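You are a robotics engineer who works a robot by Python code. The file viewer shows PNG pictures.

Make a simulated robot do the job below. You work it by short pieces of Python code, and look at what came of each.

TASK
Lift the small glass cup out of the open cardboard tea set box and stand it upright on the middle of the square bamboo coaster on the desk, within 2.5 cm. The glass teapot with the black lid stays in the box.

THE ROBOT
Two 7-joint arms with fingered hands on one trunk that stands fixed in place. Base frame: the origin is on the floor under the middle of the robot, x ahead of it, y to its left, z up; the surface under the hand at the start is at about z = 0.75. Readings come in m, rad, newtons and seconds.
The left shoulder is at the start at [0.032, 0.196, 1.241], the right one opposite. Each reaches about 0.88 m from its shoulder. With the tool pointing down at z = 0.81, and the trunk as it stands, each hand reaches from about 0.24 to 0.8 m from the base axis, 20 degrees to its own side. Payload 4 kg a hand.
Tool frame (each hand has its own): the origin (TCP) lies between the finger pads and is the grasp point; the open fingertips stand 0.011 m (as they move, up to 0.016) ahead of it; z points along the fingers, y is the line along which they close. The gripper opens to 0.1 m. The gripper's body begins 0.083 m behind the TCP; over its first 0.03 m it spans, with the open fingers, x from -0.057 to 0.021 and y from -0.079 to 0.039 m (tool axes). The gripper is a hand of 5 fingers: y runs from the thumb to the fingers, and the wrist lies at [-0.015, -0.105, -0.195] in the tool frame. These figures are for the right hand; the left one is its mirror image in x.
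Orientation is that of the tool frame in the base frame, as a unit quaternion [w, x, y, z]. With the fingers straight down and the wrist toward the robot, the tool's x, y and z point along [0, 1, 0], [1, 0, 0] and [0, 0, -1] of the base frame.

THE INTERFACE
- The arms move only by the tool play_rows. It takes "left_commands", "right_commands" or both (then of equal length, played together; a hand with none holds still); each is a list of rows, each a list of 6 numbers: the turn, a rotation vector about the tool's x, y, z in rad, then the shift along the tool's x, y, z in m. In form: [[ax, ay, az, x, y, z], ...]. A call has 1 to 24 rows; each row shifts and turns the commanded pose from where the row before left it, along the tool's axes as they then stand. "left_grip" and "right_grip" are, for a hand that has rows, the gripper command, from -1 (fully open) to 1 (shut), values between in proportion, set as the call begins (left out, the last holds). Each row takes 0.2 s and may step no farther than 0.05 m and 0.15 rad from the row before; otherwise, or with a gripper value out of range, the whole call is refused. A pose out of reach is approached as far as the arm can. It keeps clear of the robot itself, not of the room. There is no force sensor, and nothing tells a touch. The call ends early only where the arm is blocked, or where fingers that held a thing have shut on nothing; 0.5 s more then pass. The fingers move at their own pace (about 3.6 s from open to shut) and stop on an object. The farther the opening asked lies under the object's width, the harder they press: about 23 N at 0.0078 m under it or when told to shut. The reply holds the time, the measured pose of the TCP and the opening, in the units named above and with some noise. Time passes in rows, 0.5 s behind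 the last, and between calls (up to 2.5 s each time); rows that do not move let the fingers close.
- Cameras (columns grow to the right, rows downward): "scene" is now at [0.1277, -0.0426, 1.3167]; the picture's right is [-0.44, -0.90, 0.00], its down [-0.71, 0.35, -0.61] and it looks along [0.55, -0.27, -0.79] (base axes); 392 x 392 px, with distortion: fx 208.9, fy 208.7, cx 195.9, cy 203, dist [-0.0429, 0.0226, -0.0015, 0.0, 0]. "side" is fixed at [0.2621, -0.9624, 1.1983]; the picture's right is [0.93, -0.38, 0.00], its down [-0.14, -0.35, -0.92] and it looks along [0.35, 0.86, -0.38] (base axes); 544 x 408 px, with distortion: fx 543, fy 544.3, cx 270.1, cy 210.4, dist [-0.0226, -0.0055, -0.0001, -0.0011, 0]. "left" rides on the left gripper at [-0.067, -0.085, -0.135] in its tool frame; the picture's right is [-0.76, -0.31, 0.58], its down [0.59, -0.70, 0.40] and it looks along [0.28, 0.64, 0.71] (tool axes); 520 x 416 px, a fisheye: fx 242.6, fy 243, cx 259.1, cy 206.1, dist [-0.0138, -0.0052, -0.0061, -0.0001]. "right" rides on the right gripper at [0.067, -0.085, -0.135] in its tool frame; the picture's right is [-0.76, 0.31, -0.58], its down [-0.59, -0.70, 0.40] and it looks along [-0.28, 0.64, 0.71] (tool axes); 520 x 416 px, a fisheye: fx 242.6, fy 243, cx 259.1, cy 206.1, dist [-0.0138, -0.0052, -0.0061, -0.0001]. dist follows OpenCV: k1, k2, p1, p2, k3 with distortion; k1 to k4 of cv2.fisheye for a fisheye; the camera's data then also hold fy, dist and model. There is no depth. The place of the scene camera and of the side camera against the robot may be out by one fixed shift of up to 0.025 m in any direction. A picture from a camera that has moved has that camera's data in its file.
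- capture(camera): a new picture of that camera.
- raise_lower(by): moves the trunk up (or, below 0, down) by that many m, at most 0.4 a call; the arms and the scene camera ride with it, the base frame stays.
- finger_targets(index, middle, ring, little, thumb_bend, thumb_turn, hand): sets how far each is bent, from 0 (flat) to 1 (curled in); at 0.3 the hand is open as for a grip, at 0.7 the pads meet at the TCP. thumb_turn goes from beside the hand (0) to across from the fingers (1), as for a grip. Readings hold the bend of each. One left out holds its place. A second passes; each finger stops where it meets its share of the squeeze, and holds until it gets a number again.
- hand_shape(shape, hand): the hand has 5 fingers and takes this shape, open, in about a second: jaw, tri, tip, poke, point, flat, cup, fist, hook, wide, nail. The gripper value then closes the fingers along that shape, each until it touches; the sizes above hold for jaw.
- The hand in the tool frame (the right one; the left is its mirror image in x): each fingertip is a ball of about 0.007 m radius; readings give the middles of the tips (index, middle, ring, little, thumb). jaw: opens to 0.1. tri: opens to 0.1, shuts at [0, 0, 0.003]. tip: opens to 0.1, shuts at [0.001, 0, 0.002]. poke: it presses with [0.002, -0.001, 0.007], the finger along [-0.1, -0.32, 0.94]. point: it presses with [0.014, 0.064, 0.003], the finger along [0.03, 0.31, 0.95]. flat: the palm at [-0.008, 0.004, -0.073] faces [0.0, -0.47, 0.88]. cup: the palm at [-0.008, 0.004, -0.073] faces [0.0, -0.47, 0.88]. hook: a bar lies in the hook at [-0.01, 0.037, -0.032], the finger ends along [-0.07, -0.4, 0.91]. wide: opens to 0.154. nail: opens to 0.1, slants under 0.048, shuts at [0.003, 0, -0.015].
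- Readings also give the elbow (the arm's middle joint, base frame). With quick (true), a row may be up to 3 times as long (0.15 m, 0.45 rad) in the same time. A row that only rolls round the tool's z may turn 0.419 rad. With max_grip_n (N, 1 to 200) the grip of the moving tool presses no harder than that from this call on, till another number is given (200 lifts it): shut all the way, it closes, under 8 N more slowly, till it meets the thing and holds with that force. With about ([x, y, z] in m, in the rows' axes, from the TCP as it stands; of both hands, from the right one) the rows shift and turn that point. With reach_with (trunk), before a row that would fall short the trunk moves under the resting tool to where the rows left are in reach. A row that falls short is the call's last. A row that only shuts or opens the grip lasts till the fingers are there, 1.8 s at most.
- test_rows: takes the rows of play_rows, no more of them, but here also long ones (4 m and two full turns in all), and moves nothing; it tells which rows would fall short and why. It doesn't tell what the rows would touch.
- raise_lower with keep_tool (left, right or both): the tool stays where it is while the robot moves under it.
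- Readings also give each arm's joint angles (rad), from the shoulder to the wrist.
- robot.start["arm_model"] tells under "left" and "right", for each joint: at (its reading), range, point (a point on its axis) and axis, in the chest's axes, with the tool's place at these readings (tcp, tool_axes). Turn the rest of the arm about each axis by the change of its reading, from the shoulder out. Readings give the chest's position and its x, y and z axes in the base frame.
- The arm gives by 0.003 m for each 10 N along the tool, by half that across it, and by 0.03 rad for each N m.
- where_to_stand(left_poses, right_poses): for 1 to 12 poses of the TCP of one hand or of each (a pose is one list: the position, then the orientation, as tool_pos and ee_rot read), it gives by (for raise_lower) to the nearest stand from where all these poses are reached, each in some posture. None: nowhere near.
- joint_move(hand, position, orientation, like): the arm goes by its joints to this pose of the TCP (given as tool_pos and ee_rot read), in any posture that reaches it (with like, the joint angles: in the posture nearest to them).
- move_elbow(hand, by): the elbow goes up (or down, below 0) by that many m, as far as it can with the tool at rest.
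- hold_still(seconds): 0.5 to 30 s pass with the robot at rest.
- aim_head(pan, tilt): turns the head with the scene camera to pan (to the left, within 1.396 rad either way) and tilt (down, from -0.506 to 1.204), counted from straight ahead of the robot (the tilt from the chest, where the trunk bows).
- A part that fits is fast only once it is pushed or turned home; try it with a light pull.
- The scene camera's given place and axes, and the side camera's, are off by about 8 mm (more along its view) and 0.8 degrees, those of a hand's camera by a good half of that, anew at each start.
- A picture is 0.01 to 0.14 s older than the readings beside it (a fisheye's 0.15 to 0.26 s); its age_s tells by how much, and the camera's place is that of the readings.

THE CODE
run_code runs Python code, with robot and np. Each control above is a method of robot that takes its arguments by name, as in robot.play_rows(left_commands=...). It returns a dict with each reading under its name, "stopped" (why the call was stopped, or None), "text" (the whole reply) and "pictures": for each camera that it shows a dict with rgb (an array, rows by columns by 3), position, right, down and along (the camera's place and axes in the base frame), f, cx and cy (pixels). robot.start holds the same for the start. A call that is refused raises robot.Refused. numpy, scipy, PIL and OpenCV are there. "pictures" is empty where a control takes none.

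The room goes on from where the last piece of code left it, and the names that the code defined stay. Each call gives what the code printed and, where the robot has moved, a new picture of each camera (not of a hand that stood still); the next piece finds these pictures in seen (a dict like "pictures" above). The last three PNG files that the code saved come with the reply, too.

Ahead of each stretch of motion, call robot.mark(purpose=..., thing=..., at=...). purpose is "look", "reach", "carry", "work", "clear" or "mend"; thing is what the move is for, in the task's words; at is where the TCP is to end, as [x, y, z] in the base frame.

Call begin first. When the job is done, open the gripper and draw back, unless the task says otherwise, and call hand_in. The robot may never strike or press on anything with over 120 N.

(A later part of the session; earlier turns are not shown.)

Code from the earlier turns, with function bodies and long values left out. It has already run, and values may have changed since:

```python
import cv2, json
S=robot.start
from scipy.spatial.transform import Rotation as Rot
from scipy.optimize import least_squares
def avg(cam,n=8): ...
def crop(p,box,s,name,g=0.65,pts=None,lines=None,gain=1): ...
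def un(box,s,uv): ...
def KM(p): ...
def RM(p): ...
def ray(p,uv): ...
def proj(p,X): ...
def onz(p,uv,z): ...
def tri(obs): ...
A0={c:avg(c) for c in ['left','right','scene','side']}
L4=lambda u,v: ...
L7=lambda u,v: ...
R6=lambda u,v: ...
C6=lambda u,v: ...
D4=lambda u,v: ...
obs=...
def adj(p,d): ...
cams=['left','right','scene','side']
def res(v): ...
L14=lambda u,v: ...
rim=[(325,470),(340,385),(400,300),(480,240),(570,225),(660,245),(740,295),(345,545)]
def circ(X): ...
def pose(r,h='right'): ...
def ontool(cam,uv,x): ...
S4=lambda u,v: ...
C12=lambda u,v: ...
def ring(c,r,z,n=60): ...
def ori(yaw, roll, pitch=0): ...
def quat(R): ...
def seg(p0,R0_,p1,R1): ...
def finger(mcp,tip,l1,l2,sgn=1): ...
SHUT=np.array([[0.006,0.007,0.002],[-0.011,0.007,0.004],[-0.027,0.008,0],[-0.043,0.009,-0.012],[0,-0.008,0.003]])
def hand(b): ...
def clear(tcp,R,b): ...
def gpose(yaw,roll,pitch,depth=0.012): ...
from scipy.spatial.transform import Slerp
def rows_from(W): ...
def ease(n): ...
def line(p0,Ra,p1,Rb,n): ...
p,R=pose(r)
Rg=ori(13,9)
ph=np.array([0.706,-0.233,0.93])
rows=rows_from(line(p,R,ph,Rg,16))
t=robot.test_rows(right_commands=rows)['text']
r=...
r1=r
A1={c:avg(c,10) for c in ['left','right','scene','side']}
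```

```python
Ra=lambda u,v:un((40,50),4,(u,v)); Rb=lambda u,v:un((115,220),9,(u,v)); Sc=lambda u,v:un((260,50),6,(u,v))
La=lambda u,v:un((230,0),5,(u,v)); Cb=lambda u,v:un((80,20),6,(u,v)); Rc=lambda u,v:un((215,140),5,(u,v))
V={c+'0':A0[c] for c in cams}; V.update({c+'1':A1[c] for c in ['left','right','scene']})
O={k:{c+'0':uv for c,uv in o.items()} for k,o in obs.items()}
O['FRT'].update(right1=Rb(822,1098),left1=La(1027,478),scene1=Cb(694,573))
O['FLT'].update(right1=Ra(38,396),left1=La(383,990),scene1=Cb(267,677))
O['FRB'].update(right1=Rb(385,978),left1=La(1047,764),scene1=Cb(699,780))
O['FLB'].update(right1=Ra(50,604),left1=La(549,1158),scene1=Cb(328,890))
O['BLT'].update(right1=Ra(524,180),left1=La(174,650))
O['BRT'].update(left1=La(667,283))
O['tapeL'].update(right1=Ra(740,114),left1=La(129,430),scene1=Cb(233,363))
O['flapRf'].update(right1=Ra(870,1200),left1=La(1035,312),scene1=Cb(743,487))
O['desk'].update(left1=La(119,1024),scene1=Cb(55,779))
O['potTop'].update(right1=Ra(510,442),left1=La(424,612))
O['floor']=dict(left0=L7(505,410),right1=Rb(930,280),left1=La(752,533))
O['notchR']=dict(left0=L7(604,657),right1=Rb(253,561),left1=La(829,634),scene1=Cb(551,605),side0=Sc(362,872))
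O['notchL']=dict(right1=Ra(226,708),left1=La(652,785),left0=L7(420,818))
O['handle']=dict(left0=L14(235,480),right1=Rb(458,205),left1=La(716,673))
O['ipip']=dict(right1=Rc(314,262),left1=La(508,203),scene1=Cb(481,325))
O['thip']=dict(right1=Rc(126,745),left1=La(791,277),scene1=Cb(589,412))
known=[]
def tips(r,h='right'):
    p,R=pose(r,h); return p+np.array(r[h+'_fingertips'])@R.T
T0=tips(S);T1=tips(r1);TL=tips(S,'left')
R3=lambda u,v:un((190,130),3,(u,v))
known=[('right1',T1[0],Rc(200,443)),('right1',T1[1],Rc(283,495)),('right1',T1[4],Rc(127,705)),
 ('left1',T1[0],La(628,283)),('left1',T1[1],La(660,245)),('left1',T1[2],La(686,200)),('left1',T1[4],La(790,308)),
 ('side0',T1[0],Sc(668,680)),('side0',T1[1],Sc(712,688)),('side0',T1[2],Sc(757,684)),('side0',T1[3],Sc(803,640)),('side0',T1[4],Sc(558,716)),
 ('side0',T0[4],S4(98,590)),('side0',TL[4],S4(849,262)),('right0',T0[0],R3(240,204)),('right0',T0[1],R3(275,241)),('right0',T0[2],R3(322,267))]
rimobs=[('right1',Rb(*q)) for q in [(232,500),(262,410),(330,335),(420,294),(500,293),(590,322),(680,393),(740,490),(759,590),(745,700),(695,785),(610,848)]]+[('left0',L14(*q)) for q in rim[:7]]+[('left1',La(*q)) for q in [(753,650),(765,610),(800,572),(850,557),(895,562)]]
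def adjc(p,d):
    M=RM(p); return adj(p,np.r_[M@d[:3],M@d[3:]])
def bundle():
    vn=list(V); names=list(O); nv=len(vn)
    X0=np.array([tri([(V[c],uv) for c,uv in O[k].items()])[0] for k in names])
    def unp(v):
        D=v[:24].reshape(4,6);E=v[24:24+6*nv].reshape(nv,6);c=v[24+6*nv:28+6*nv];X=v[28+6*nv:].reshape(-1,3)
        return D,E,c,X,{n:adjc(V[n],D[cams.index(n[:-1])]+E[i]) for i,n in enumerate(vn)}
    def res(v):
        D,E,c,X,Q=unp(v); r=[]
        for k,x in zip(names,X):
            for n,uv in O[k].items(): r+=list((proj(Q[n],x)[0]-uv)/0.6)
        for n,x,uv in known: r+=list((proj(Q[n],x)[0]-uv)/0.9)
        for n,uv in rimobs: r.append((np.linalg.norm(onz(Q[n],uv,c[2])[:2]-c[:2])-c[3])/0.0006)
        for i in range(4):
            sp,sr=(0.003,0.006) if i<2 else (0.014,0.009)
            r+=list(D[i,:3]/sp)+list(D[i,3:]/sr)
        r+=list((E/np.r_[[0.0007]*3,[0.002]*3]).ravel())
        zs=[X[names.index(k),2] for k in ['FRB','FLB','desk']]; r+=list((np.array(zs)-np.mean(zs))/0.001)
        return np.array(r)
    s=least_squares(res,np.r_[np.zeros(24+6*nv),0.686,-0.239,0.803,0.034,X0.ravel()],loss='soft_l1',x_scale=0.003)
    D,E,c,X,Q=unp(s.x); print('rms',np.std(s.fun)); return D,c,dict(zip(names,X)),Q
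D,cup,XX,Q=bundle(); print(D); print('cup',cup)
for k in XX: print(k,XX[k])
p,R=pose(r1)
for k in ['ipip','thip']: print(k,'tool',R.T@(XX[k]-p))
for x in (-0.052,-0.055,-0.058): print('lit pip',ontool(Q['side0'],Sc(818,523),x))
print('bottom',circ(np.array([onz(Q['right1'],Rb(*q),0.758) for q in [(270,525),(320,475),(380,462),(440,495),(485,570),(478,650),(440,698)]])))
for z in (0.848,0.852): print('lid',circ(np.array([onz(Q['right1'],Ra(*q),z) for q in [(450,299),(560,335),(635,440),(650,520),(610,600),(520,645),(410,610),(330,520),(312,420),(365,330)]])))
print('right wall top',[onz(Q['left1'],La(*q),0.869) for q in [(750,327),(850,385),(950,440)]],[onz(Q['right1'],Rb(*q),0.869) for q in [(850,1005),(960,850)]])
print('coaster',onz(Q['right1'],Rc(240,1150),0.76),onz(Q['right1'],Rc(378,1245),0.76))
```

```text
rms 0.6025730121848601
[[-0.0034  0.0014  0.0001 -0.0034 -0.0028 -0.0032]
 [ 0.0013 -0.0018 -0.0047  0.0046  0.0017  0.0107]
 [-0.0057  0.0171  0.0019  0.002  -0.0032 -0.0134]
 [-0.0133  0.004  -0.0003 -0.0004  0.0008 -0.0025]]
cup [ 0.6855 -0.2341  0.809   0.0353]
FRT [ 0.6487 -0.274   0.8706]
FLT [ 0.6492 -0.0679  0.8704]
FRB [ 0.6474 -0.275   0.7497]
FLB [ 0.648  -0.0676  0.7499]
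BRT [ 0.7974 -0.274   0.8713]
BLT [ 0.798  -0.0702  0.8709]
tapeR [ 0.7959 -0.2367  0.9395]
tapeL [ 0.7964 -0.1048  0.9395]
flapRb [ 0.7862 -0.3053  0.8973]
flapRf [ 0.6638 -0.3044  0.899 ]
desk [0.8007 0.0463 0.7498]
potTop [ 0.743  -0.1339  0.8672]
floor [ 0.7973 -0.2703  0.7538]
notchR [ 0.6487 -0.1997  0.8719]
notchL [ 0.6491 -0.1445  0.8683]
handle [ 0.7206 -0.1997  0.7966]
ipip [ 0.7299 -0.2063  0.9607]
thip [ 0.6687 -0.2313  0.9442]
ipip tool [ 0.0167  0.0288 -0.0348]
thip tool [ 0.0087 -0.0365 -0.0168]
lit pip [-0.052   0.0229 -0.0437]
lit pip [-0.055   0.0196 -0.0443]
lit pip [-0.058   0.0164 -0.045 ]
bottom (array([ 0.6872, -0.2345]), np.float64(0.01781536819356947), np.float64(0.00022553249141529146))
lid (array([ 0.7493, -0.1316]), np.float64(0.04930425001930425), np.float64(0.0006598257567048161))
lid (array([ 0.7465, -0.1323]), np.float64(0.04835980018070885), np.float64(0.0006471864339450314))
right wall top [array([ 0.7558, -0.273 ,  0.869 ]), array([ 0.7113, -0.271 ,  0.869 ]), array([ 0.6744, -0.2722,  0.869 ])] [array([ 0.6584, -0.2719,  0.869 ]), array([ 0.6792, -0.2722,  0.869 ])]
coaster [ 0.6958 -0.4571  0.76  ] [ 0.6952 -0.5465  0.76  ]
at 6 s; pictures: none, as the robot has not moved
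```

```python
cc=np.array([0.686,-0.2342])
sil=[('right1',Rb(205,495)),('right1',Rb(228,425)),('right1',Rb(275,370)),('left0',L14(328,550)),('left0',L14(355,615)),('left0',L14(390,675)),('left1',La(760,690))]
for z in np.arange(0.755,0.811,0.005):
    print(round(z,3),np.array([np.linalg.norm(onz(Q[n],uv,z)[:2]-cc) for n,uv in sil]))
env=dict(xf=0.651,xb=0.795,yr=-0.2718,top=0.871,pot=np.array([0.744,-0.1335]),cup=cc,rc=0.0325,zr=0.808,ha=44.6)
MID=np.array(r1['right_fingertips'])
MCP=[(0.012,0.027,-0.076),(-0.009,0.031,-0.078),(-0.028,0.027,-0.078),(-0.047,0.020,-0.078)]
PIP=np.array([(0.008,0.029,-0.035),(-0.010,0.040,-0.036),(-0.028,0.030,-0.038),(-0.044,0.023,-0.044),(0,-0.0365,-0.017)])
def hand(b):
    k=((np.array(b)-0.57)/0.13)[:,None]; dT=(SHUT-MID)*k; T=MID+dT; PP=PIP+dT*np.array([.4,.4,.4,.4,.7])[:,None]; out=[]
    def cap(a,b_,r0,r1,n):
        for t in np.linspace(0,1,7): out.append((np.array(a)*(1-t)+np.array(b_)*t,r0*(1-t)+r1*t,n))
    for i,n in enumerate(['index','middle','ring','little']):
        cap(MCP[i],PP[i],0.0105,0.009,n+'1'); cap(PP[i],T[i],0.008,0.007,n+'2')
    base=np.array([0,-0.031,-0.084]); m=np.array([0,-0.040,-0.05])+dT[4]*0.3
    cap(base,m,0.016,0.012,'th0'); cap(m,PP[4],0.011,0.009,'th1'); cap(PP[4],T[4],0.009,0.007,'th2')
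    cap(MCP[3],(-0.044,-0.035,-0.107),0.011,0.013,'palmL'); cap(MCP[0],(0.007,-0.035,-0.11),0.012,0.014,'palmI')
    cap((-0.03,-0.057,-0.12),(0,-0.057,-0.12),0.025,0.025,'heel')
    out.append((np.array([0.07,-0.092,-0.143]),0.026,'cam'))
    return np.array([o[0] for o in out]),np.array([o[1] for o in out]),[o[2] for o in out]
for name,bs in [('jaw',[[0.57]*5,[0.70]*5]),('3 close',[[0.57]*5,[0.69,0.69,0.57,0.57,0.69]])]:
    best=[]
    for yaw in range(6,25,2):
        for roll in range(0,16,2):
            for pitch in (5,10):
                cs=[clear(*gpose(yaw,roll,pitch,0.014),b) for b in bs]
                c={k:min(x[k] for x in cs) for k in cs[0]}
                best.append((min(v[0]+(3 if k=='handle' else 0) for k,v in c.items()),yaw,roll,pitch,c))
    best.sort(key=lambda t:-t[0]); print(name)
    for t in best[:5]: print('  ',t)
for pitch in (5,8,10):
    pg,Rg=gpose(14,7,pitch,0.014); pp=pg+np.array([0.648-cc[0],-0.501-cc[1],0.002])
    for ex in (0,0.012):
        W=[(p,R),(pg+[0,0,0.09],Rg),(pg,Rg),(pg+[0,0,0.17],Rg),(pp+[0,0,0.15],Rg),(pp+[ex,0,0],Rg)]
        print(pitch,ex,robot.test_rows(right_commands=rows_from(W))['text'].split('\n')[0])
Ls=[ring(cc,0.035,0.808),ring(cc,0.033,0.79),ring(cc,0.03,0.775),ring(cc,0.023,0.755)]
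crop(A1['right'],(115,220,235,350),8,'a.png',g=0.6,gain=2,lines=[proj(Q['right1'],l) for l in Ls])
```

```text
0.755 [0.0267 0.0303 0.0337 0.0448 0.0375 0.0317 0.0524]
0.76 [0.0277 0.0308 0.0337 0.0431 0.0365 0.0315 0.0493]
0.765 [0.0287 0.0314 0.0337 0.0416 0.0357 0.0316 0.0464]
0.77 [0.0298 0.032  0.0338 0.0402 0.0351 0.0319 0.0437]
0.775 [0.0309 0.0327 0.034  0.039  0.0347 0.0324 0.0413]
0.78 [0.032  0.0335 0.0343 0.038  0.0346 0.0331 0.0392]
0.785 [0.0332 0.0343 0.0347 0.0372 0.0346 0.034  0.0374]
0.79 [0.0343 0.0352 0.0351 0.0366 0.0349 0.0351 0.036 ]
0.795 [0.0355 0.0361 0.0356 0.0362 0.0354 0.0364 0.0351]
0.8 [0.0368 0.037  0.0362 0.036  0.0361 0.0378 0.0346]
0.805 [0.038  0.038  0.0369 0.0362 0.037  0.0393 0.0347]
0.81 [0.0392 0.0391 0.0376 0.0365 0.0381 0.041  0.0352]
jaw
   (4.9, 16, 6, 10, {'right': (4.9, 'little2'), 'front': (22.0, 'th0'), 'back': (23.1, 'middle1'), 'pot': (5.0, 'index1'), 'handle': (2.0, 'index2')})
   (4.6, 16, 6, 5, {'right': (4.6, 'little2'), 'front': (17.2, 'th0'), 'back': (26.0, 'middle1'), 'pot': (6.4, 'index1'), 'handle': (1.9, 'index2')})
   (4.3, 16, 4, 10, {'right': (4.3, 'little2'), 'front': (22.5, 'th0'), 'back': (22.5, 'ring1'), 'pot': (7.2, 'index1'), 'handle': (2.0, 'index2')})
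   (4.3, 16, 8, 5, {'right': (5.3, 'little2'), 'front': (16.7, 'th0'), 'back': (26.4, 'middle1'), 'pot': (4.3, 'index1'), 'handle': (2.0, 'index2')})
   (4.2, 14, 10, 5, {'right': (4.2, 'little2'), 'front': (16.5, 'th0'), 'back': (26.1, 'middle1'), 'pot': (4.2, 'index1'), 'handle': (3.3, 'index2')})
3 close
   (6.3, 14, 6, 10, {'right': (6.3, 'little2'), 'front': (22.3, 'th0'), 'back': (22.5, 'middle1'), 'pot': (7.1, 'index1'), 'handle': (4.0, 'index2')})
   (6.3, 14, 8, 5, {'right': (6.9, 'little2'), 'front': (17.0, 'th0'), 'back': (25.8, 'middle1'), 'pot': (6.3, 'index1'), 'handle': (3.9, 'index2')})
   (6.2, 14, 6, 5, {'right': (6.2, 'little1'), 'front': (17.4, 'th0'), 'back': (25.5, 'middle1'), 'pot': (8.5, 'index1'), 'handle': (3.9, 'index2')})
   (5.6, 16, 4, 10, {'right': (7.0, 'palmL'), 'front': (22.5, 'th0'), 'back': (22.5, 'ring1'), 'pot': (7.2, 'index1'), 'handle': (2.6, 'index2')})
   (5.6, 16, 6, 5, {'right': (8.6, 'little1'), 'front': (17.2, 'th0'), 'back': (26.0, 'middle1'), 'pot': (6.4, 'index1'), 'handle': (2.6, 'index2')})
5 0 right hand would fall short: row 1, 2, 3, 5 (row 1: joint 1, 2 at its end (1 is at the shoulder); short by 0.012 m and 0.017 rad; another posture of the arm reaches the last pose; with reach_with the robot looks for a place from which the rows are in reach)
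5 0.012 right hand would fall short: row 1, 2, 3, 5 (row 1: joint 1, 2 at its end (1 is at the shoulder); short by 0.012 m and 0.017 rad; another posture of the arm reaches the last pose; with reach_with the robot looks for a place from which the rows are in reach)
8 0 right hand would fall short: row 1, 2, 3, 5 (row 1: joint 1, 2 at its end (1 is at the shoulder); short by 0.018 m and 0.052 rad; another posture of the arm reaches the last pose; with reach_with the robot looks for a place from which the rows are in reach)
8 0.012 right hand would fall short: row 1, 2, 3, 5 (row 1: joint 1, 2 at its end (1 is at the shoulder); short by 0.018 m and 0.052 rad; another posture of the arm reaches the last pose; with reach_with the robot looks for a place from which the rows are in reach)
10 0 right hand would fall short: row 1, 2, 3, 5 (row 1: joint 1, 2 at its end (1 is at the shoulder); short by 0.021 m and 0.087 rad; another posture of the arm reaches the last pose; with reach_with the robot looks for a place from which the rows are in reach)
10 0.012 right hand would fall short: row 1, 2, 3, 5 (row 1: joint 1, 2 at its end (1 is at the shoulder); short by 0.021 m and 0.087 rad; another posture of the arm reaches the last pose; with reach_with the robot looks for a place from which the rows are in reach)
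at 6 s; pictures: scene, side, a.png
```

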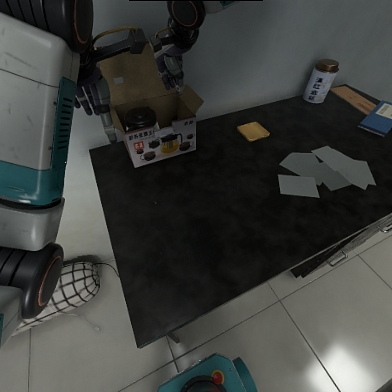

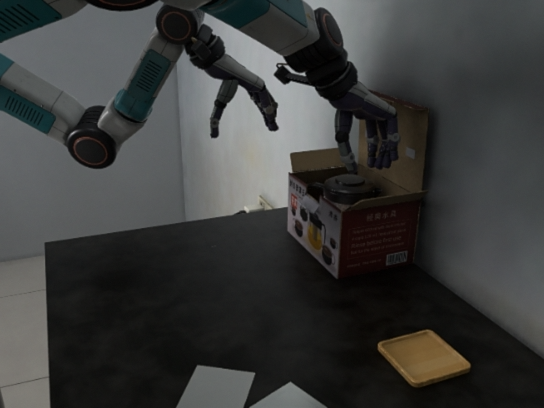

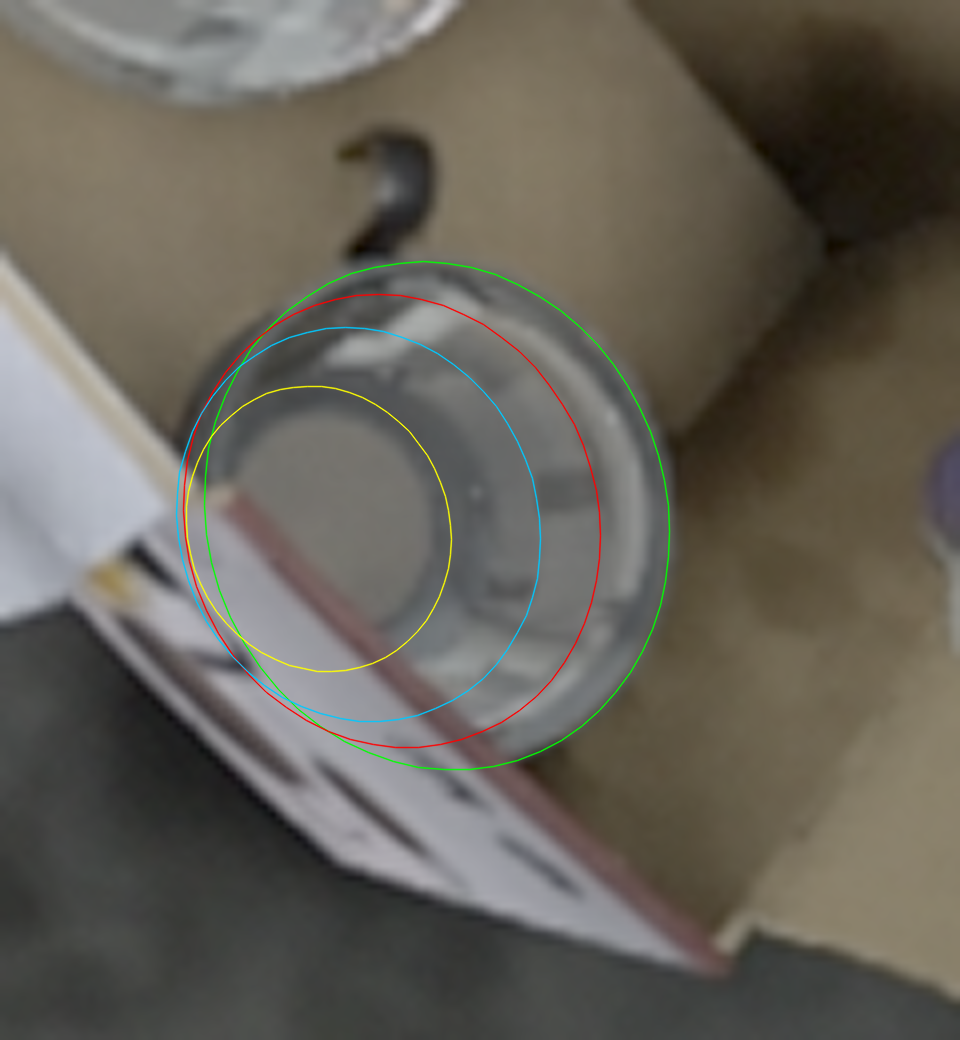

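```python
AM=S['arm_model']
def fk(q,cp,cR,h='right'):
    m=AM[h]; Rr=np.eye(3); t=np.zeros(3); pts=[]
    for i in range(7):
        a=np.array(m['axis'][i]);a/=np.linalg.norm(a); pt=np.array(m['point'][i]); pts.append(cp+cR@(Rr@pt+t))
        Ri=cv2.Rodrigues(a*(q[i]-m['at'][i]))[0]; t=t+Rr@(pt-Ri@pt); Rr=Rr@Ri
    return cp+cR@(Rr@np.array(m['tcp'])+t), cR@Rr@np.array(m['tool_axes']).T, pts
cp=np.array(r1['chest position']); cR=np.array(r1['chest axes']).T; q1=np.array(r1['right_joint angles'])
print(fk(q1,cp,cR)[0],p)
def ik(pt,Rt,cp,cR,q0,h='right',mg=0.03):
    lim=np.array(AM[h]['range']); lo,hi=lim[:,0]+mg,lim[:,1]-mg
    def f(q):
        a,b,_=fk(q,cp,cR,h); return np.r_[a-pt,0.2*Rot.from_matrix(b@Rt.T).as_rotvec(),0.0005*(q-q0)]
    s=least_squares(f,np.clip(q0,lo+1e-4,hi-1e-4),bounds=(lo,hi)); return s.x,np.linalg.norm(s.fun[:6])
def chest(by):
    return cp+np.array([-0.168*by,0,by]),Rot.from_euler('y',0.1076-0.553*by).as_matrix()
for pitch in (3,8):
  pg,Rg=gpose(15,7,pitch,0.014); pp=pg+np.array([0.648-cc[0],-0.501-cc[1],0.002])
  for by in (0,-0.05,-0.08,-0.11,-0.14,-0.18,-0.22):
    out=[];q=q1
    for pt in [pg+[0,0,0.09],pg,pg+[0,0,0.16],pp+[0,0,0.15],pp]:
        q,e=ik(pt,Rg,*chest(by),q); out.append(round(e*1000,1))
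    pl,Rl=pose(r1,'left'); ql,el=ik(pl,Rl,*chest(by),np.array(r1['left_joint angles']),'left',0.02)
    print(pitch,by,out,q.round(2),'hover',round(ik(p,R,*chest(by),q1)[1]*1000,1),'left keep',round(el*1000,1),ql.round(2))
```

```text
[ 0.7055 -0.2333  0.9303] [ 0.7067 -0.2341  0.929 ]
3 0 [np.float64(14.4), np.float64(50.9), np.float64(0.4), np.float64(0.0), np.float64(22.3)] [-1.12  2.41  0.28  1.06  2.83 -0.31 -0.77] hover 0.0 left keep 0.0 [ 0.96 -0.1  -0.57  1.76  0.03 -1.99  0.59]
3 -0.05 [np.float64(0.0), np.float64(17.7), np.float64(0.0), np.float64(0.0), np.float64(0.0)] [-1.12  2.31  0.57  0.96  2.49 -0.54 -0.62] hover 0.0 left keep 0.0 [ 1.31  0.14 -0.85  1.77  0.52 -1.99  0.98]
3 -0.08 [np.float64(0.0), np.float64(2.2), np.float64(0.0), np.float64(0.0), np.float64(0.0)] [-1.12  2.2   0.82  1.02  2.14 -0.66 -0.44] hover 0.0 left keep 0.0 [ 1.44  0.17 -0.91  1.76  0.66 -1.99  1.06]
3 -0.11 [np.float64(0.0), np.float64(0.0), np.float64(0.0), np.float64(0.0), np.float64(0.0)] [-1.12  2.14  1.    1.06  1.95 -0.77 -0.36] hover 0.0 left keep 0.0 [ 1.57  0.19 -0.95  1.74  0.78 -1.99  1.11]
3 -0.14 [np.float64(0.0), np.float64(0.0), np.float64(0.0), np.float64(0.0), np.float64(0.0)] [-1.09  2.11  1.12  1.09  1.85 -0.87 -0.32] hover 0.0 left keep 0.0 [ 1.68  0.2  -0.98  1.72  0.87 -1.99  1.14]
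3 -0.18 [np.float64(0.0), np.float64(0.0), np.float64(0.0), np.float64(0.0), np.float64(0.0)] [-1.04  2.08  1.23  1.11  1.78 -0.98 -0.29] hover 0.0 left keep 0.0 [ 1.83  0.21 -1.    1.67  0.98 -1.99  1.16]
3 -0.22 [np.float64(0.0), np.float64(0.0), np.float64(1.8), np.float64(0.0), np.float64(0.0)] [-1.12  2.06  1.54  1.11  1.63 -1.16 -0.27] hover 0.0 left keep 0.0 [ 1.97  0.21 -1.02  1.61  1.08 -1.99  1.17]
8 0 [np.float64(25.0), np.float64(58.7), np.float64(12.4), np.float64(0.0), np.float64(25.5)] [-1.12  2.47  0.23  1.02  2.83 -0.37 -0.71] hover 0.0 left keep 0.0 [ 0.96 -0.1  -0.57  1.76  0.03 -1.99  0.59]
8 -0.05 [np.float64(6.8), np.float64(27.6), np.float64(3.2), np.float64(0.0), np.float64(0.0)] [-1.12  2.41  0.44  0.87  2.65 -0.62 -0.66] hover 0.0 left keep 0.0 [ 1.31  0.14 -0.85  1.77  0.52 -1.99  0.98]
8 -0.08 [np.float64(0.0), np.float64(13.1), np.float64(1.2), np.float64(0.0), np.float64(0.0)] [-1.12  2.28  0.77  0.93  2.19 -0.75 -0.45] hover 0.0 left keep 0.0 [ 1.44  0.17 -0.91  1.76  0.66 -1.99  1.06]
8 -0.11 [np.float64(0.0), np.float64(1.8), np.float64(1.5), np.float64(0.0), np.float64(0.0)] [-1.12  2.21  0.99  0.97  1.97 -0.86 -0.37] hover 0.0 left keep 0.0 [ 1.57  0.19 -0.95  1.74  0.78 -1.99  1.11]
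8 -0.14 [np.float64(0.0), np.float64(0.0), np.float64(3.9), np.float64(0.0), np.float64(0.0)] [-1.12  2.17  1.16  1.    1.84 -0.97 -0.32] hover 0.0 left keep 0.0 [ 1.68  0.2  -0.98  1.72  0.87 -1.99  1.14]
8 -0.18 [np.float64(0.0), np.float64(0.0), np.float64(8.5), np.float64(0.0), np.float64(0.0)] [-1.12  2.14  1.36  1.02  1.71 -1.11 -0.3 ] hover 0.0 left keep 0.0 [ 1.83  0.21 -1.    1.67  0.98 -1.99  1.16]
8 -0.22 [np.float64(0.0), np.float64(0.0), np.float64(14.8), np.float64(0.0), np.float64(0.0)] [-1.12  2.13  1.55  1.02  1.61 -1.25 -0.29] hover 0.0 left keep 0.0 [ 1.97  0.21 -1.02  1.61  1.08 -1.99  1.17]
at 6 s; pictures: none, as the robot has not moved
```

```python
pg,Rg=gpose(15,7,4,0.014); pp=pg+np.array([0.648-cc[0],-0.501-cc[1],0.002])
for by in (-0.09,-0.11,-0.13,-0.15,-0.18):
    out=[]
    for pt in [pg,pg+[0,0,0.07],pg+[0,0,0.135],pp]:
        q=q1;m=None
        for ex in np.arange(-0.01,0.041,0.005):
            q,e=ik(pt+[ex,0,0],Rg,*chest(by),q,mg=0.015)
            if e<2e-4: m=round(float(ex),3)
            else: break
        out.append(m)
    ql,el=ik(pl,Rl,*chest(by),np.array(r1['left_joint angles']),'left',0.02)
    print(by,out,'left elbow',fk(ql,*chest(by),'left')[2][3],'right elbow',fk(ik(pg,Rg,*chest(by),q1)[0],*chest(by))[2][3])
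print(robot.where_to_stand(right_poses=[list(x)+quat(Rg) for x in [pg,pg+[0,0,0.135],pp]])['text'])
print('desk front left',onz(Q['scene0'],(147,339),0.75))
```

```text
-0.09 [0.005, 0.02, 0.02, 0.04] left elbow [0.4029 0.2339 0.9667] right elbow [ 0.3553 -0.3717  1.0988]
-0.11 [0.015, 0.025, 0.02, 0.04] left elbow [0.4094 0.2376 0.9699] right elbow [ 0.3541 -0.3722  1.0945]
-0.13 [0.025, 0.03, 0.02, 0.04] left elbow [0.4144 0.24   0.9719] right elbow [ 0.3524 -0.3726  1.089 ]
-0.15 [0.035, 0.035, 0.02, 0.04] left elbow [0.418  0.2414 0.973 ] right elbow [ 0.3504 -0.3733  1.0814]
-0.18 [0.04, 0.035, 0.015, 0.04] left elbow [0.4212 0.2421 0.9731] right elbow [ 0.3473 -0.3751  1.0667]
by: -0.2
desk front left [0.2012 0.0475 0.75  ]
at 6 s; pictures: scene, side
```

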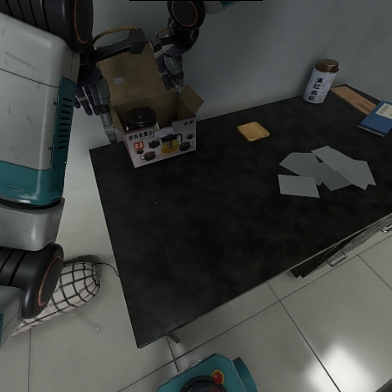

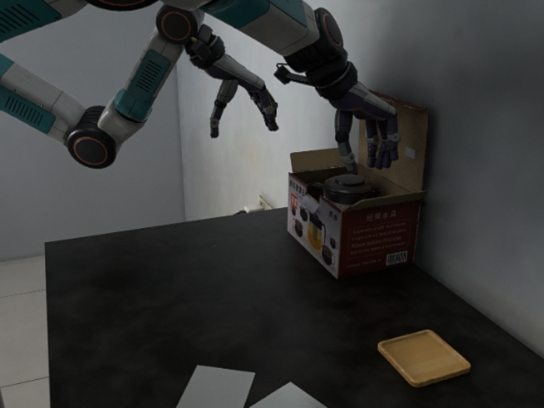

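```python
robot.mark(purpose='reach',thing='small glass cup',at=[float(x) for x in pg])
r=robot.raise_lower(by=-0.13,keep_tool='both'); print(r['text'])
p,R=pose(r)
W=[(p,R),(pg+[0,0,0.09],Rg),(pg,Rg),(pg+[0,0,0.135],Rg),(pg+[-0.015,-0.02,0.165],Rg),(pp+[0,0.05,0.14],Rg),(pp,Rg)]
print(robot.test_rows(right_commands=rows_from(W))['text'])
```

```text
time_s: 8.6
left_tool_pos: [0.5713, -0.0354, 0.9519]
left_ee_rot: [-0.001, 0.707, 0.707, -0.001]
left_opening: 0.0997
left_shape: jaw
left_bend: [0.3, 0.3, 0.3, 0.3, 0.3, 0.98]
left_fingertips: [[-0.0058, 0.0552, -0.0005], [0.0102, 0.0566, 0.004], [0.0276, 0.0587, 0.0002], [0.0435, 0.0525, -0.0213], [0.0001, -0.0578, 0.003]]
left_joint angles: [1.698, 0.208, -0.972, 1.77, 0.86, -2.009, 1.168]
left_elbow: [0.426, 0.2435, 0.9702]
right_tool_pos: [0.7062, -0.2331, 0.9283]
right_ee_rot: [0.062, 0.622, 0.779, -0.049]
right_opening: 0.0326
right_shape: jaw
right_bend: [0.57, 0.57, 0.57, 0.57, 0.57, 1.0]
right_fingertips: [[0.0062, 0.0228, 0.0044], [-0.0112, 0.0235, 0.0036], [-0.0269, 0.0232, 0.0017], [-0.043, 0.0252, -0.0103], [-0.0001, -0.0235, 0.0037]]
right_joint angles: [-0.653, 2.48, 0.862, 1.463, 1.698, -0.88, 0.475]
right_elbow: [0.3148, -0.3893, 1.154]
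trunk travel left (down, up): [-0.189, 0.558]
chest position: [0.0686, 0.0009, 0.9928]
chest axes: [[0.9741, -0.0001, -0.226], [0.0001, 1.0, 0.0001], [0.226, -0.0001, 0.9741]]
head pan, tilt: [-0.456, 0.913]
every row is in reach
right fingertips at the last pose, as now bent (base frame): [[0.7, -0.48, 0.794], [0.705, -0.496, 0.796], [0.709, -0.511, 0.801], [0.716, -0.524, 0.814], [0.657, -0.497, 0.799]]
at 9 s; pictures: scene, side
```

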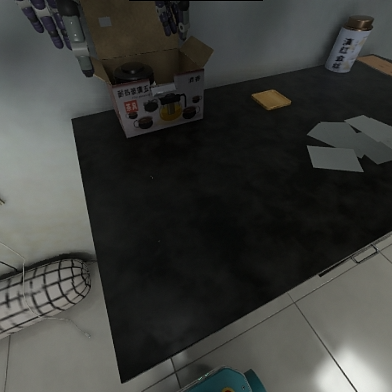

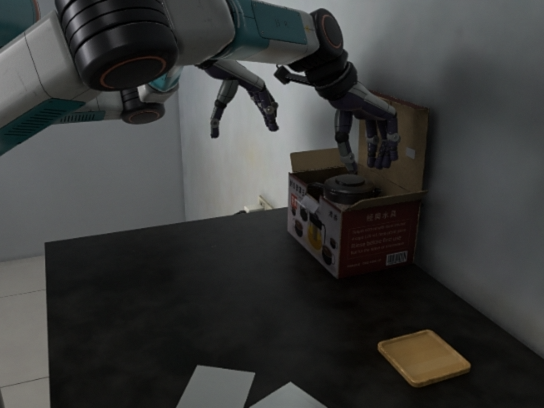

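```python
pre=pg+[0,0,0.032]
sl=Slerp([0,1],Rot.from_matrix([R,Rg])); W=[]
for s_ in ease(10):
    a=min(1,s_/0.5); a=1-(1-a)**2
    W.append((np.r_[p[:2]+(pre[:2]-p[:2])*a,p[2]+(pre[2]-p[2])*s_],sl(a).as_matrix()))
for w in W[2::2]: print(w[0],clear(*w,[0.57]*5))
r=robot.play_rows(right_commands=rows_from(W))
def show(r): print(r['stopped'],{k:r[k] for k in r if k.startswith('right')},r['chest position'])
show(r); print(pre)
r2=r
A2={c:avg(c,10) for c in ['left','right']}
cam=lambda c,A:adjc(A[c],D[cams.index(c)])
Ls=[ring(cc,0.035,0.808),ring(env['pot'],0.048,0.853),np.array([[x,-0.272,0.87] for x in np.linspace(0.65,0.795,10)])]
crop(A2['right'],(60,90,320,400),4,'a.png',g=0.55,gain=1.5,lines=[proj(cam('right',A2),l) for l in Ls],pts=proj(cam('right',A2),tips(r)))
crop(A2['left'],(280,30,450,200),6,'b.png',g=0.55,gain=1.5,lines=[proj(cam('left',A2),l) for l in Ls],pts=proj(cam('left',A2),tips(r)))
```

```text
[ 0.7102 -0.2295  0.9179] {'right': (42.1, 'ring2'), 'front': (49.0, 'th2'), 'back': (34.9, 'middle1'), 'pot': (64.3, 'index2'), 'handle': (109.9, 'index2')}
[ 0.716  -0.2243  0.8933] {'right': (28.1, 'little2'), 'front': (38.3, 'th2'), 'back': (27.7, 'middle1'), 'pot': (40.3, 'index2'), 'handle': (84.9, 'index2')}
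[ 0.717  -0.2235  0.8638] {'right': (9.2, 'little2'), 'front': (23.6, 'th1'), 'back': (26.5, 'middle1'), 'pot': (24.6, 'index2'), 'handle': (56.3, 'index2')}
[ 0.717  -0.2235  0.8391] {'right': (7.8, 'little2'), 'front': (19.5, 'th1'), 'back': (26.5, 'middle1'), 'pot': (18.2, 'index2'), 'handle': (33.5, 'index2')}
[ 0.717  -0.2235  0.8287] {'right': (7.8, 'little2'), 'front': (17.8, 'th0'), 'back': (26.5, 'middle1'), 'pot': (14.8, 'index1'), 'handle': (24.7, 'index2')}
None {'right_tool_pos': [0.7176, -0.2242, 0.8294], 'right_ee_rot': [0.028, 0.607, 0.791, -0.067], 'right_opening': 0.0326, 'right_shape': 'jaw', 'right_bend': [0.57, 0.57, 0.57, 0.57, 0.57, 1.0], 'right_fingertips': [[0.0062, 0.0228, 0.0044], [-0.0112, 0.0235, 0.0036], [-0.0269, 0.0232, 0.0017], [-0.043, 0.0252, -0.0103], [-0.0001, -0.0235, 0.0037]], 'right_joint angles': [-0.859, 2.499, 0.895, 1.412, 1.649, -0.803, 0.466], 'right_elbow': [0.3565, -0.3821, 1.1079], "right joints allow a turn about the tool's z of": [0.698, -0.873]} [0.0687, -0.0014, 0.9909]
[ 0.717  -0.2235  0.8287]
at 11 s; pictures: scene, right, side, a.png, b.png
```

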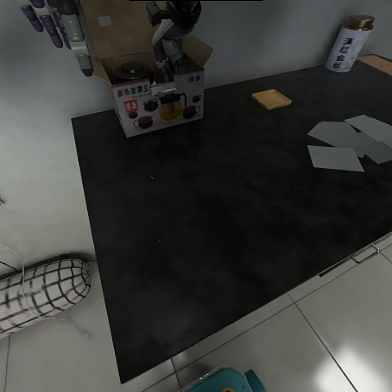

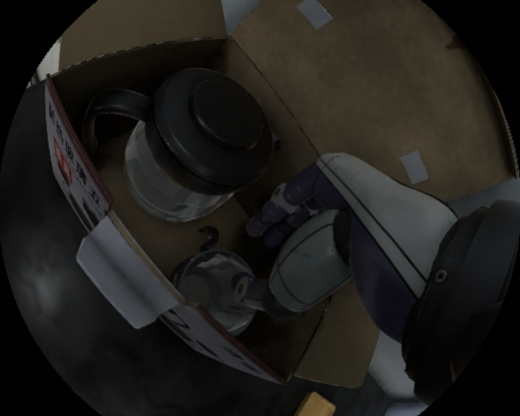

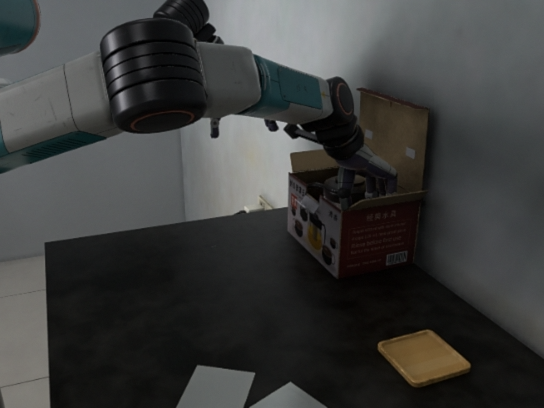

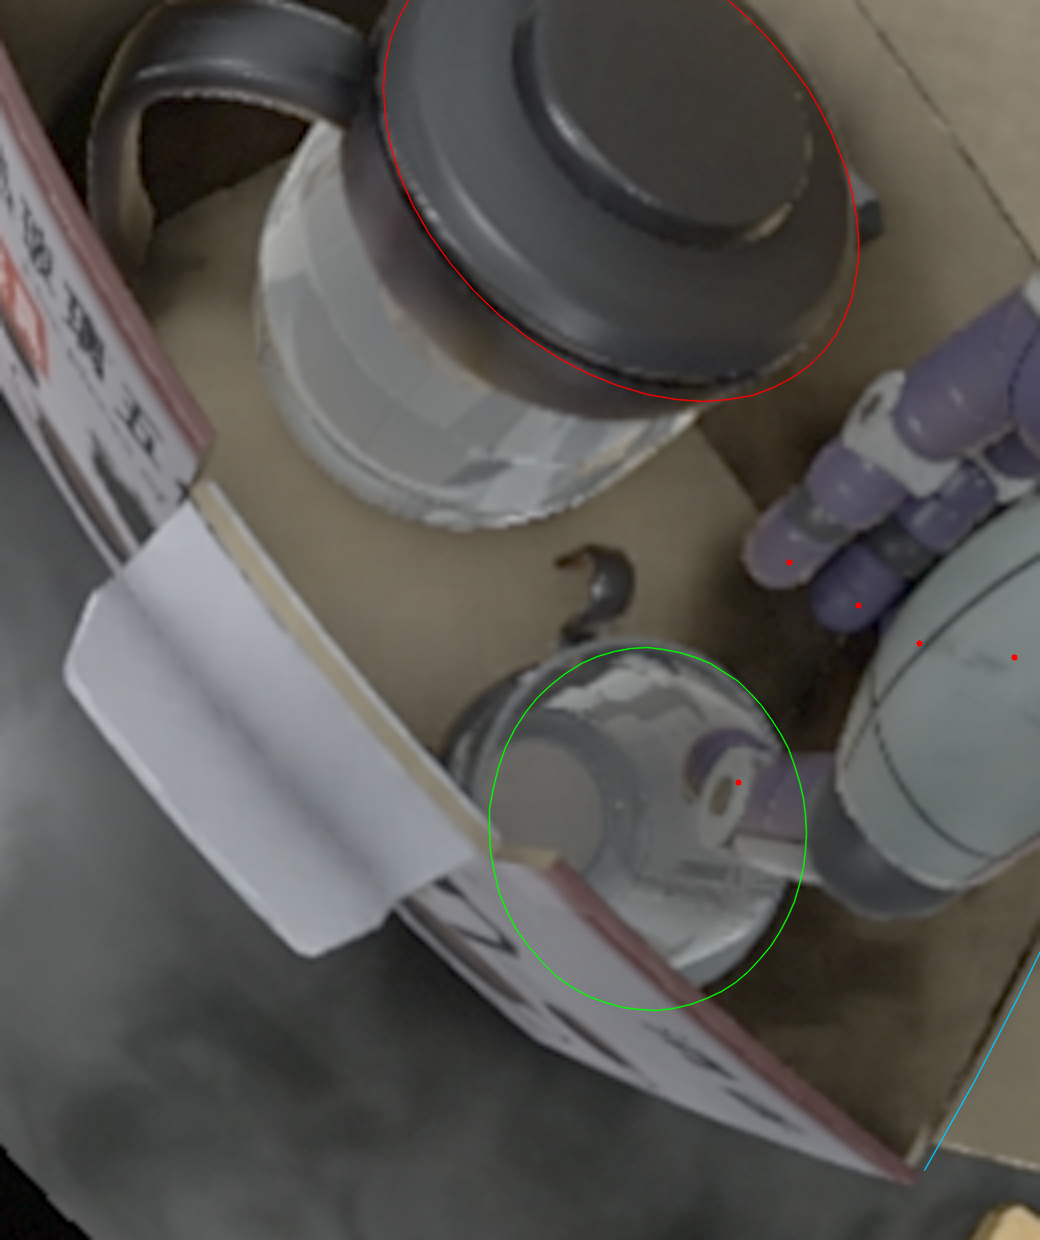

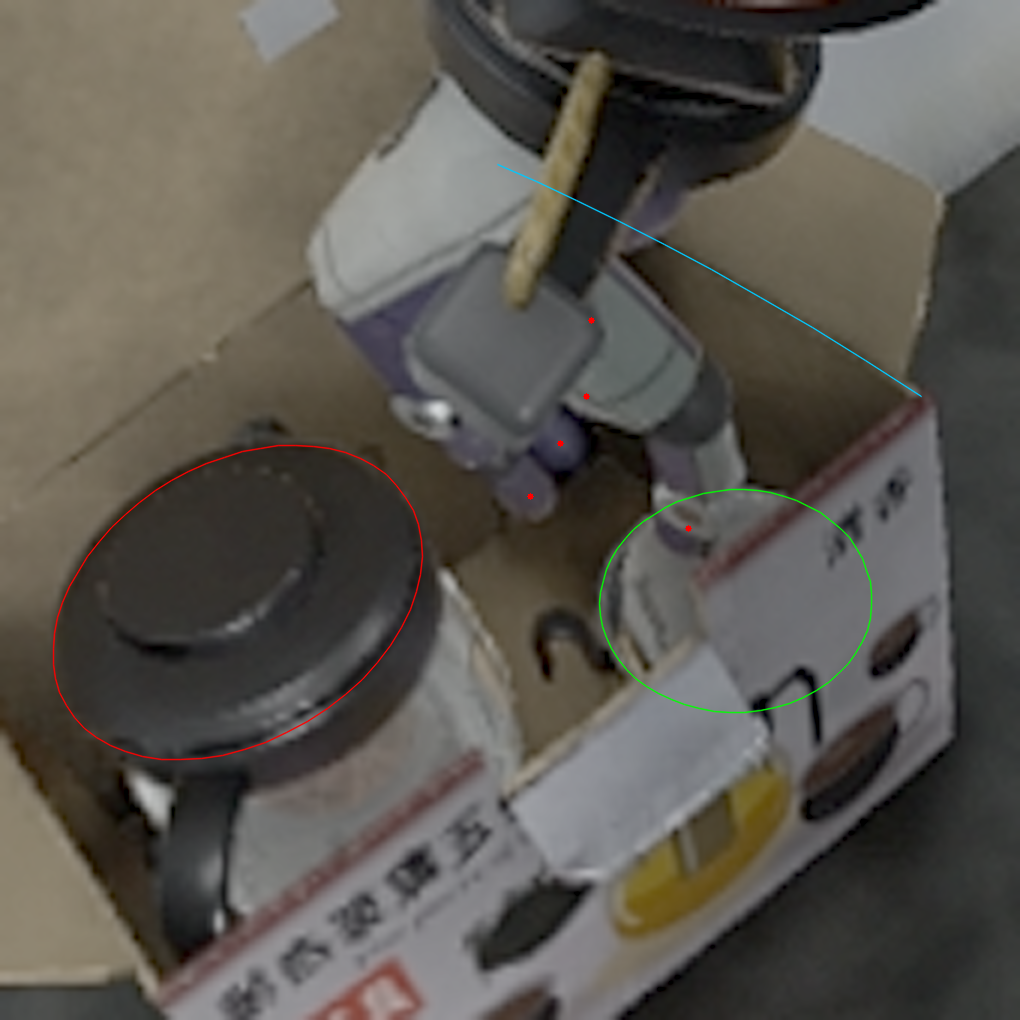

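```python
r=robot.play_rows(right_commands=rows_from(line(pre,Rg,pg,Rg,5))); show(r)
if r['stopped'] is None and np.linalg.norm(pose(r)[0]-pg)<0.003:
    r=robot.play_rows(right_commands=[[0]*6],right_grip=1,max_grip_n=20); show(r)
r3=r
A3={c:avg(c,10) for c in ['left','right']}
crop(A3['right'],(100,90,360,400),4,'a.png',g=0.55,gain=1.5,lines=[proj(cam('right',A3),l) for l in Ls],pts=proj(cam('right',A3),tips(r)))
crop(A3['left'],(280,30,450,200),6,'b.png',g=0.55,gain=1.5,lines=[proj(cam('left',A3),l) for l in Ls],pts=proj(cam('left',A3),tips(r)))
```

```text
None {'right_tool_pos': [0.7161, -0.224, 0.7965], 'right_ee_rot': [0.028, 0.607, 0.791, -0.067], 'right_opening': 0.0326, 'right_shape': 'jaw', 'right_bend': [0.57, 0.57, 0.57, 0.57, 0.57, 1.0], 'right_fingertips': [[0.0062, 0.0228, 0.0044], [-0.0112, 0.0235, 0.0036], [-0.0269, 0.0232, 0.0017], [-0.043, 0.0252, -0.0103], [-0.0001, -0.0235, 0.0037]], 'right_joint angles': [-0.899, 2.503, 0.867, 1.422, 1.6, -0.745, 0.511], 'right_elbow': [0.3567, -0.3817, 1.0925], "right joints allow a turn about the tool's z of": [0.698, -0.873]} [0.0687, -0.0014, 0.9909]
None {'right_tool_pos': [0.716, -0.2239, 0.7965], 'right_ee_rot': [0.028, 0.607, 0.791, -0.067], 'right_opening': 0.0002, 'right_shape': 'jaw', 'right_bend': [0.71, 0.71, 0.71, 0.72, 0.69, 1.0], 'right_fingertips': [[0.0064, 0.0059, 0.0016], [-0.0108, 0.0048, 0.0032], [-0.0286, 0.002, 0.0015], [-0.0427, 0.0031, -0.0118], [-0.0006, -0.0062, 0.0022]], 'right_joint angles': [-0.899, 2.503, 0.867, 1.422, 1.602, -0.745, 0.511], 'right_elbow': [0.3567, -0.3817, 1.0925], "right joints allow a turn about the tool's z of": [0.698, -0.873]} [0.0687, -0.0014, 0.9909]
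at 15 s; pictures: scene, right, side, a.png, b.png
```

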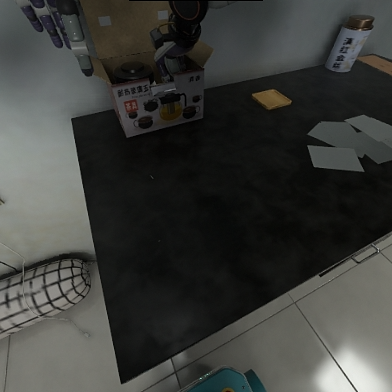

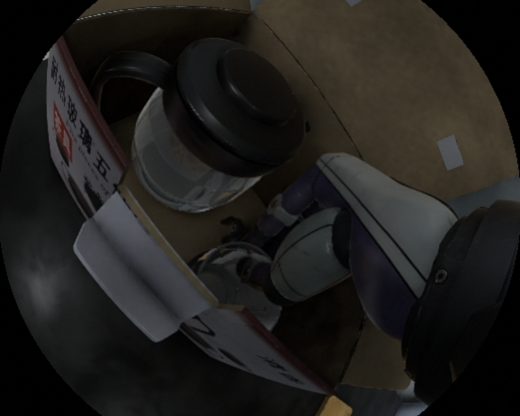

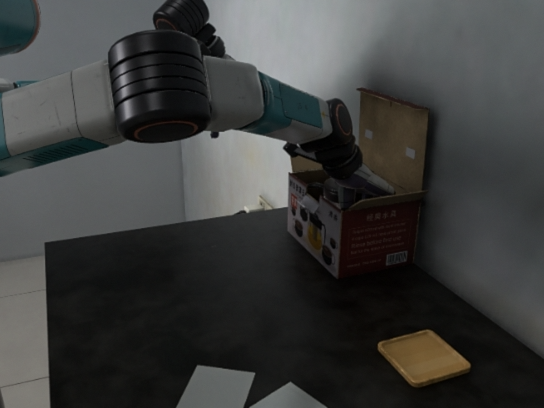

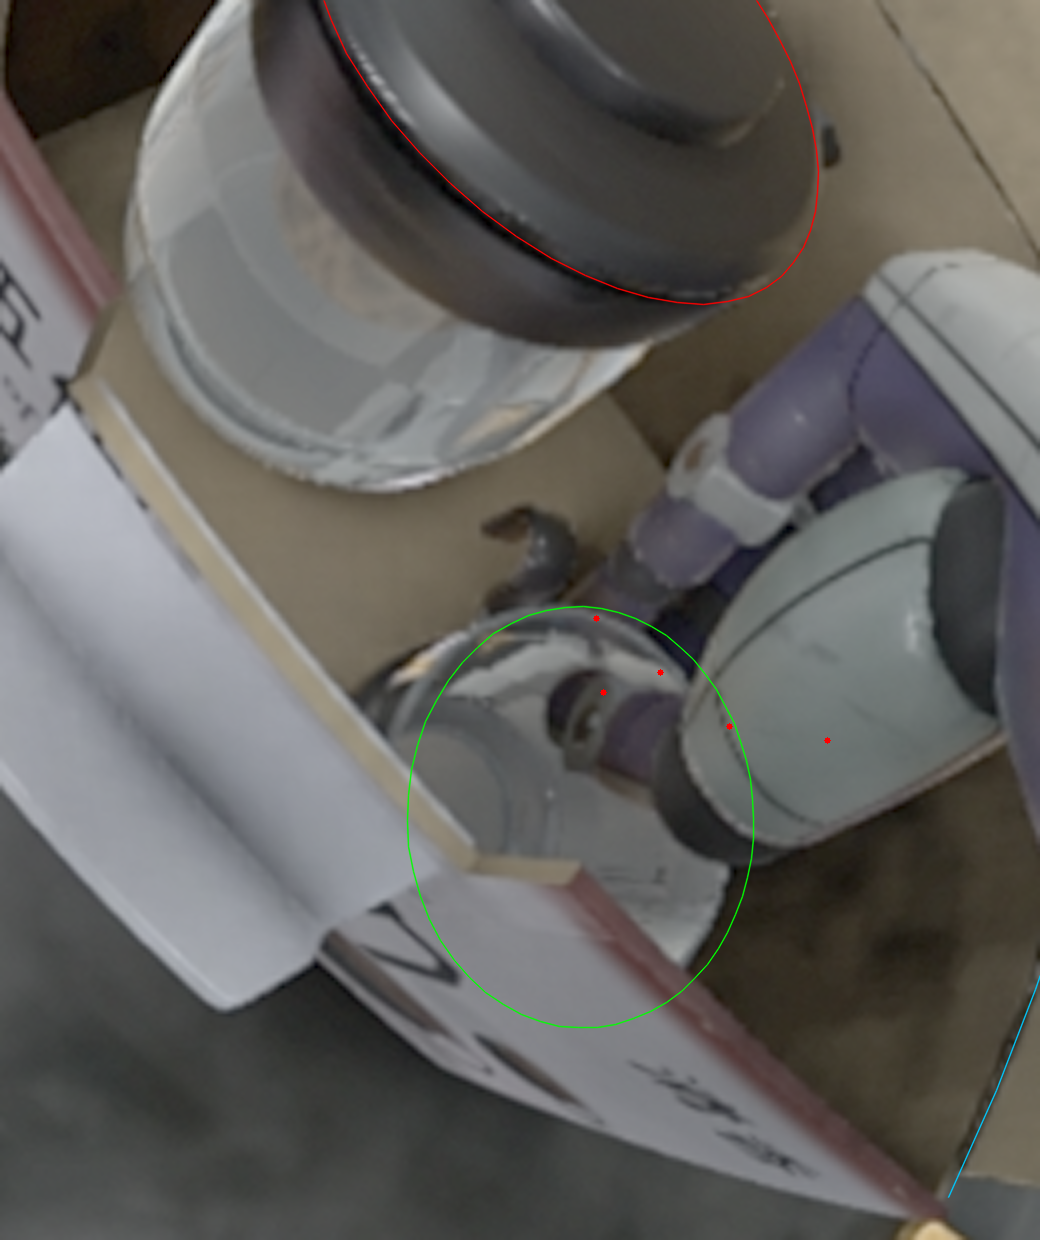

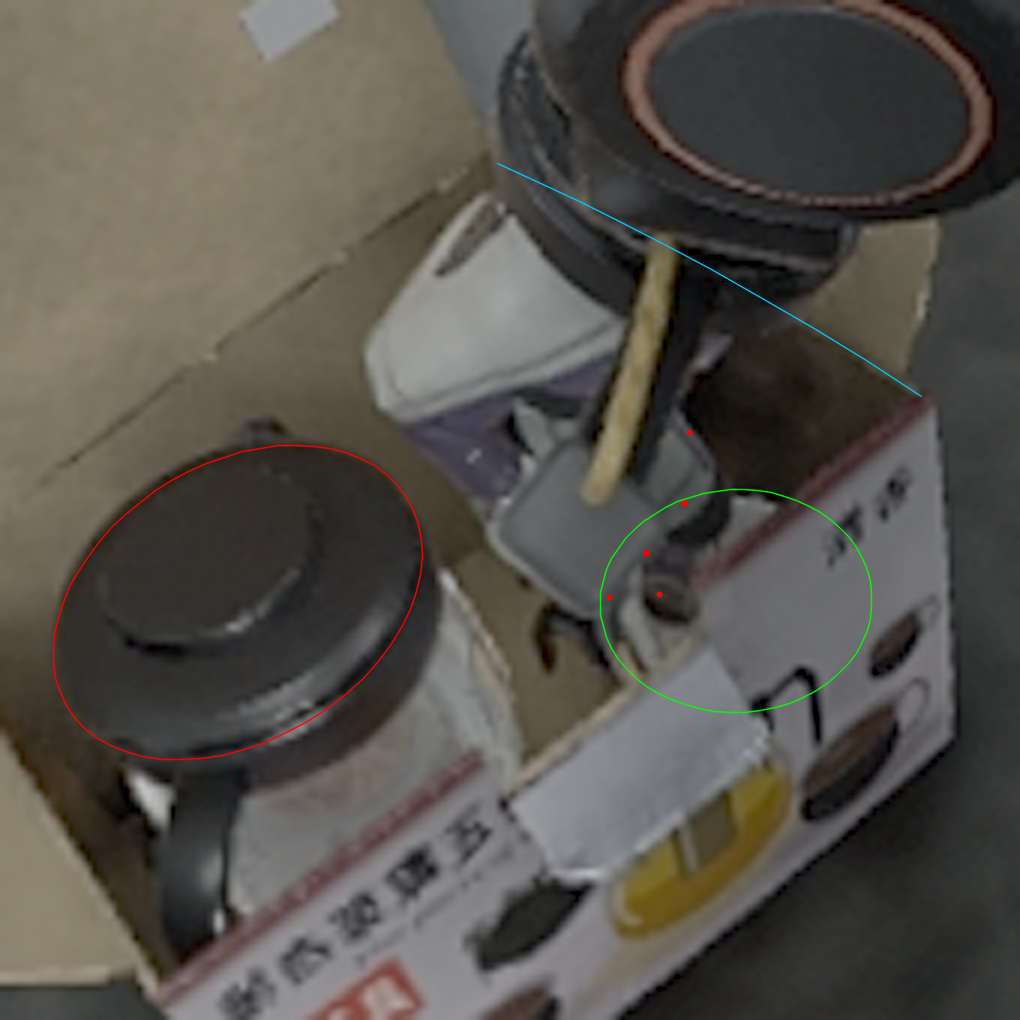

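```python
robot.mark(purpose='carry',thing='small glass cup',at=[float(x) for x in pp])
p1=pg+[0.005,0.002,0.025]
r=robot.play_rows(right_commands=rows_from(line(pg,Rg,p1,Rg,5))); show(r)
r4=r
A4={c:avg(c,8) for c in ['left','right']}
L2=[Ls[0]+(p1-pg),Ls[1],Ls[2]]
crop(A4['right'],(100,90,360,400),4,'a.png',g=0.55,gain=1.5,lines=[proj(cam('right',A4),l) for l in L2])
crop(A4['left'],(280,30,450,200),6,'b.png',g=0.55,gain=1.5,lines=[proj(cam('left',A4),l) for l in L2])
```

```text
None {'right_tool_pos': [0.7221, -0.2225, 0.8235], 'right_ee_rot': [0.028, 0.607, 0.791, -0.067], 'right_opening': 0.0031, 'right_shape': 'jaw', 'right_bend': [0.71, 0.72, 0.72, 0.73, 0.7, 1.0], 'right_fingertips': [[0.0053, 0.0061, 0.0021], [-0.0092, 0.003, 0.0033], [-0.0291, 0.0008, 0.0014], [-0.0414, 0.0024, -0.0126], [0.0008, -0.0058, 0.0019]], 'right_joint angles': [-0.874, 2.517, 0.892, 1.389, 1.653, -0.789, 0.463], 'right_elbow': [0.361, -0.3781, 1.1022], "right joints allow a turn about the tool's z of": [0.698, -0.873]} [0.0687, -0.0013, 0.9909]
at 17 s; pictures: scene, right, side, a.png, b.png
```

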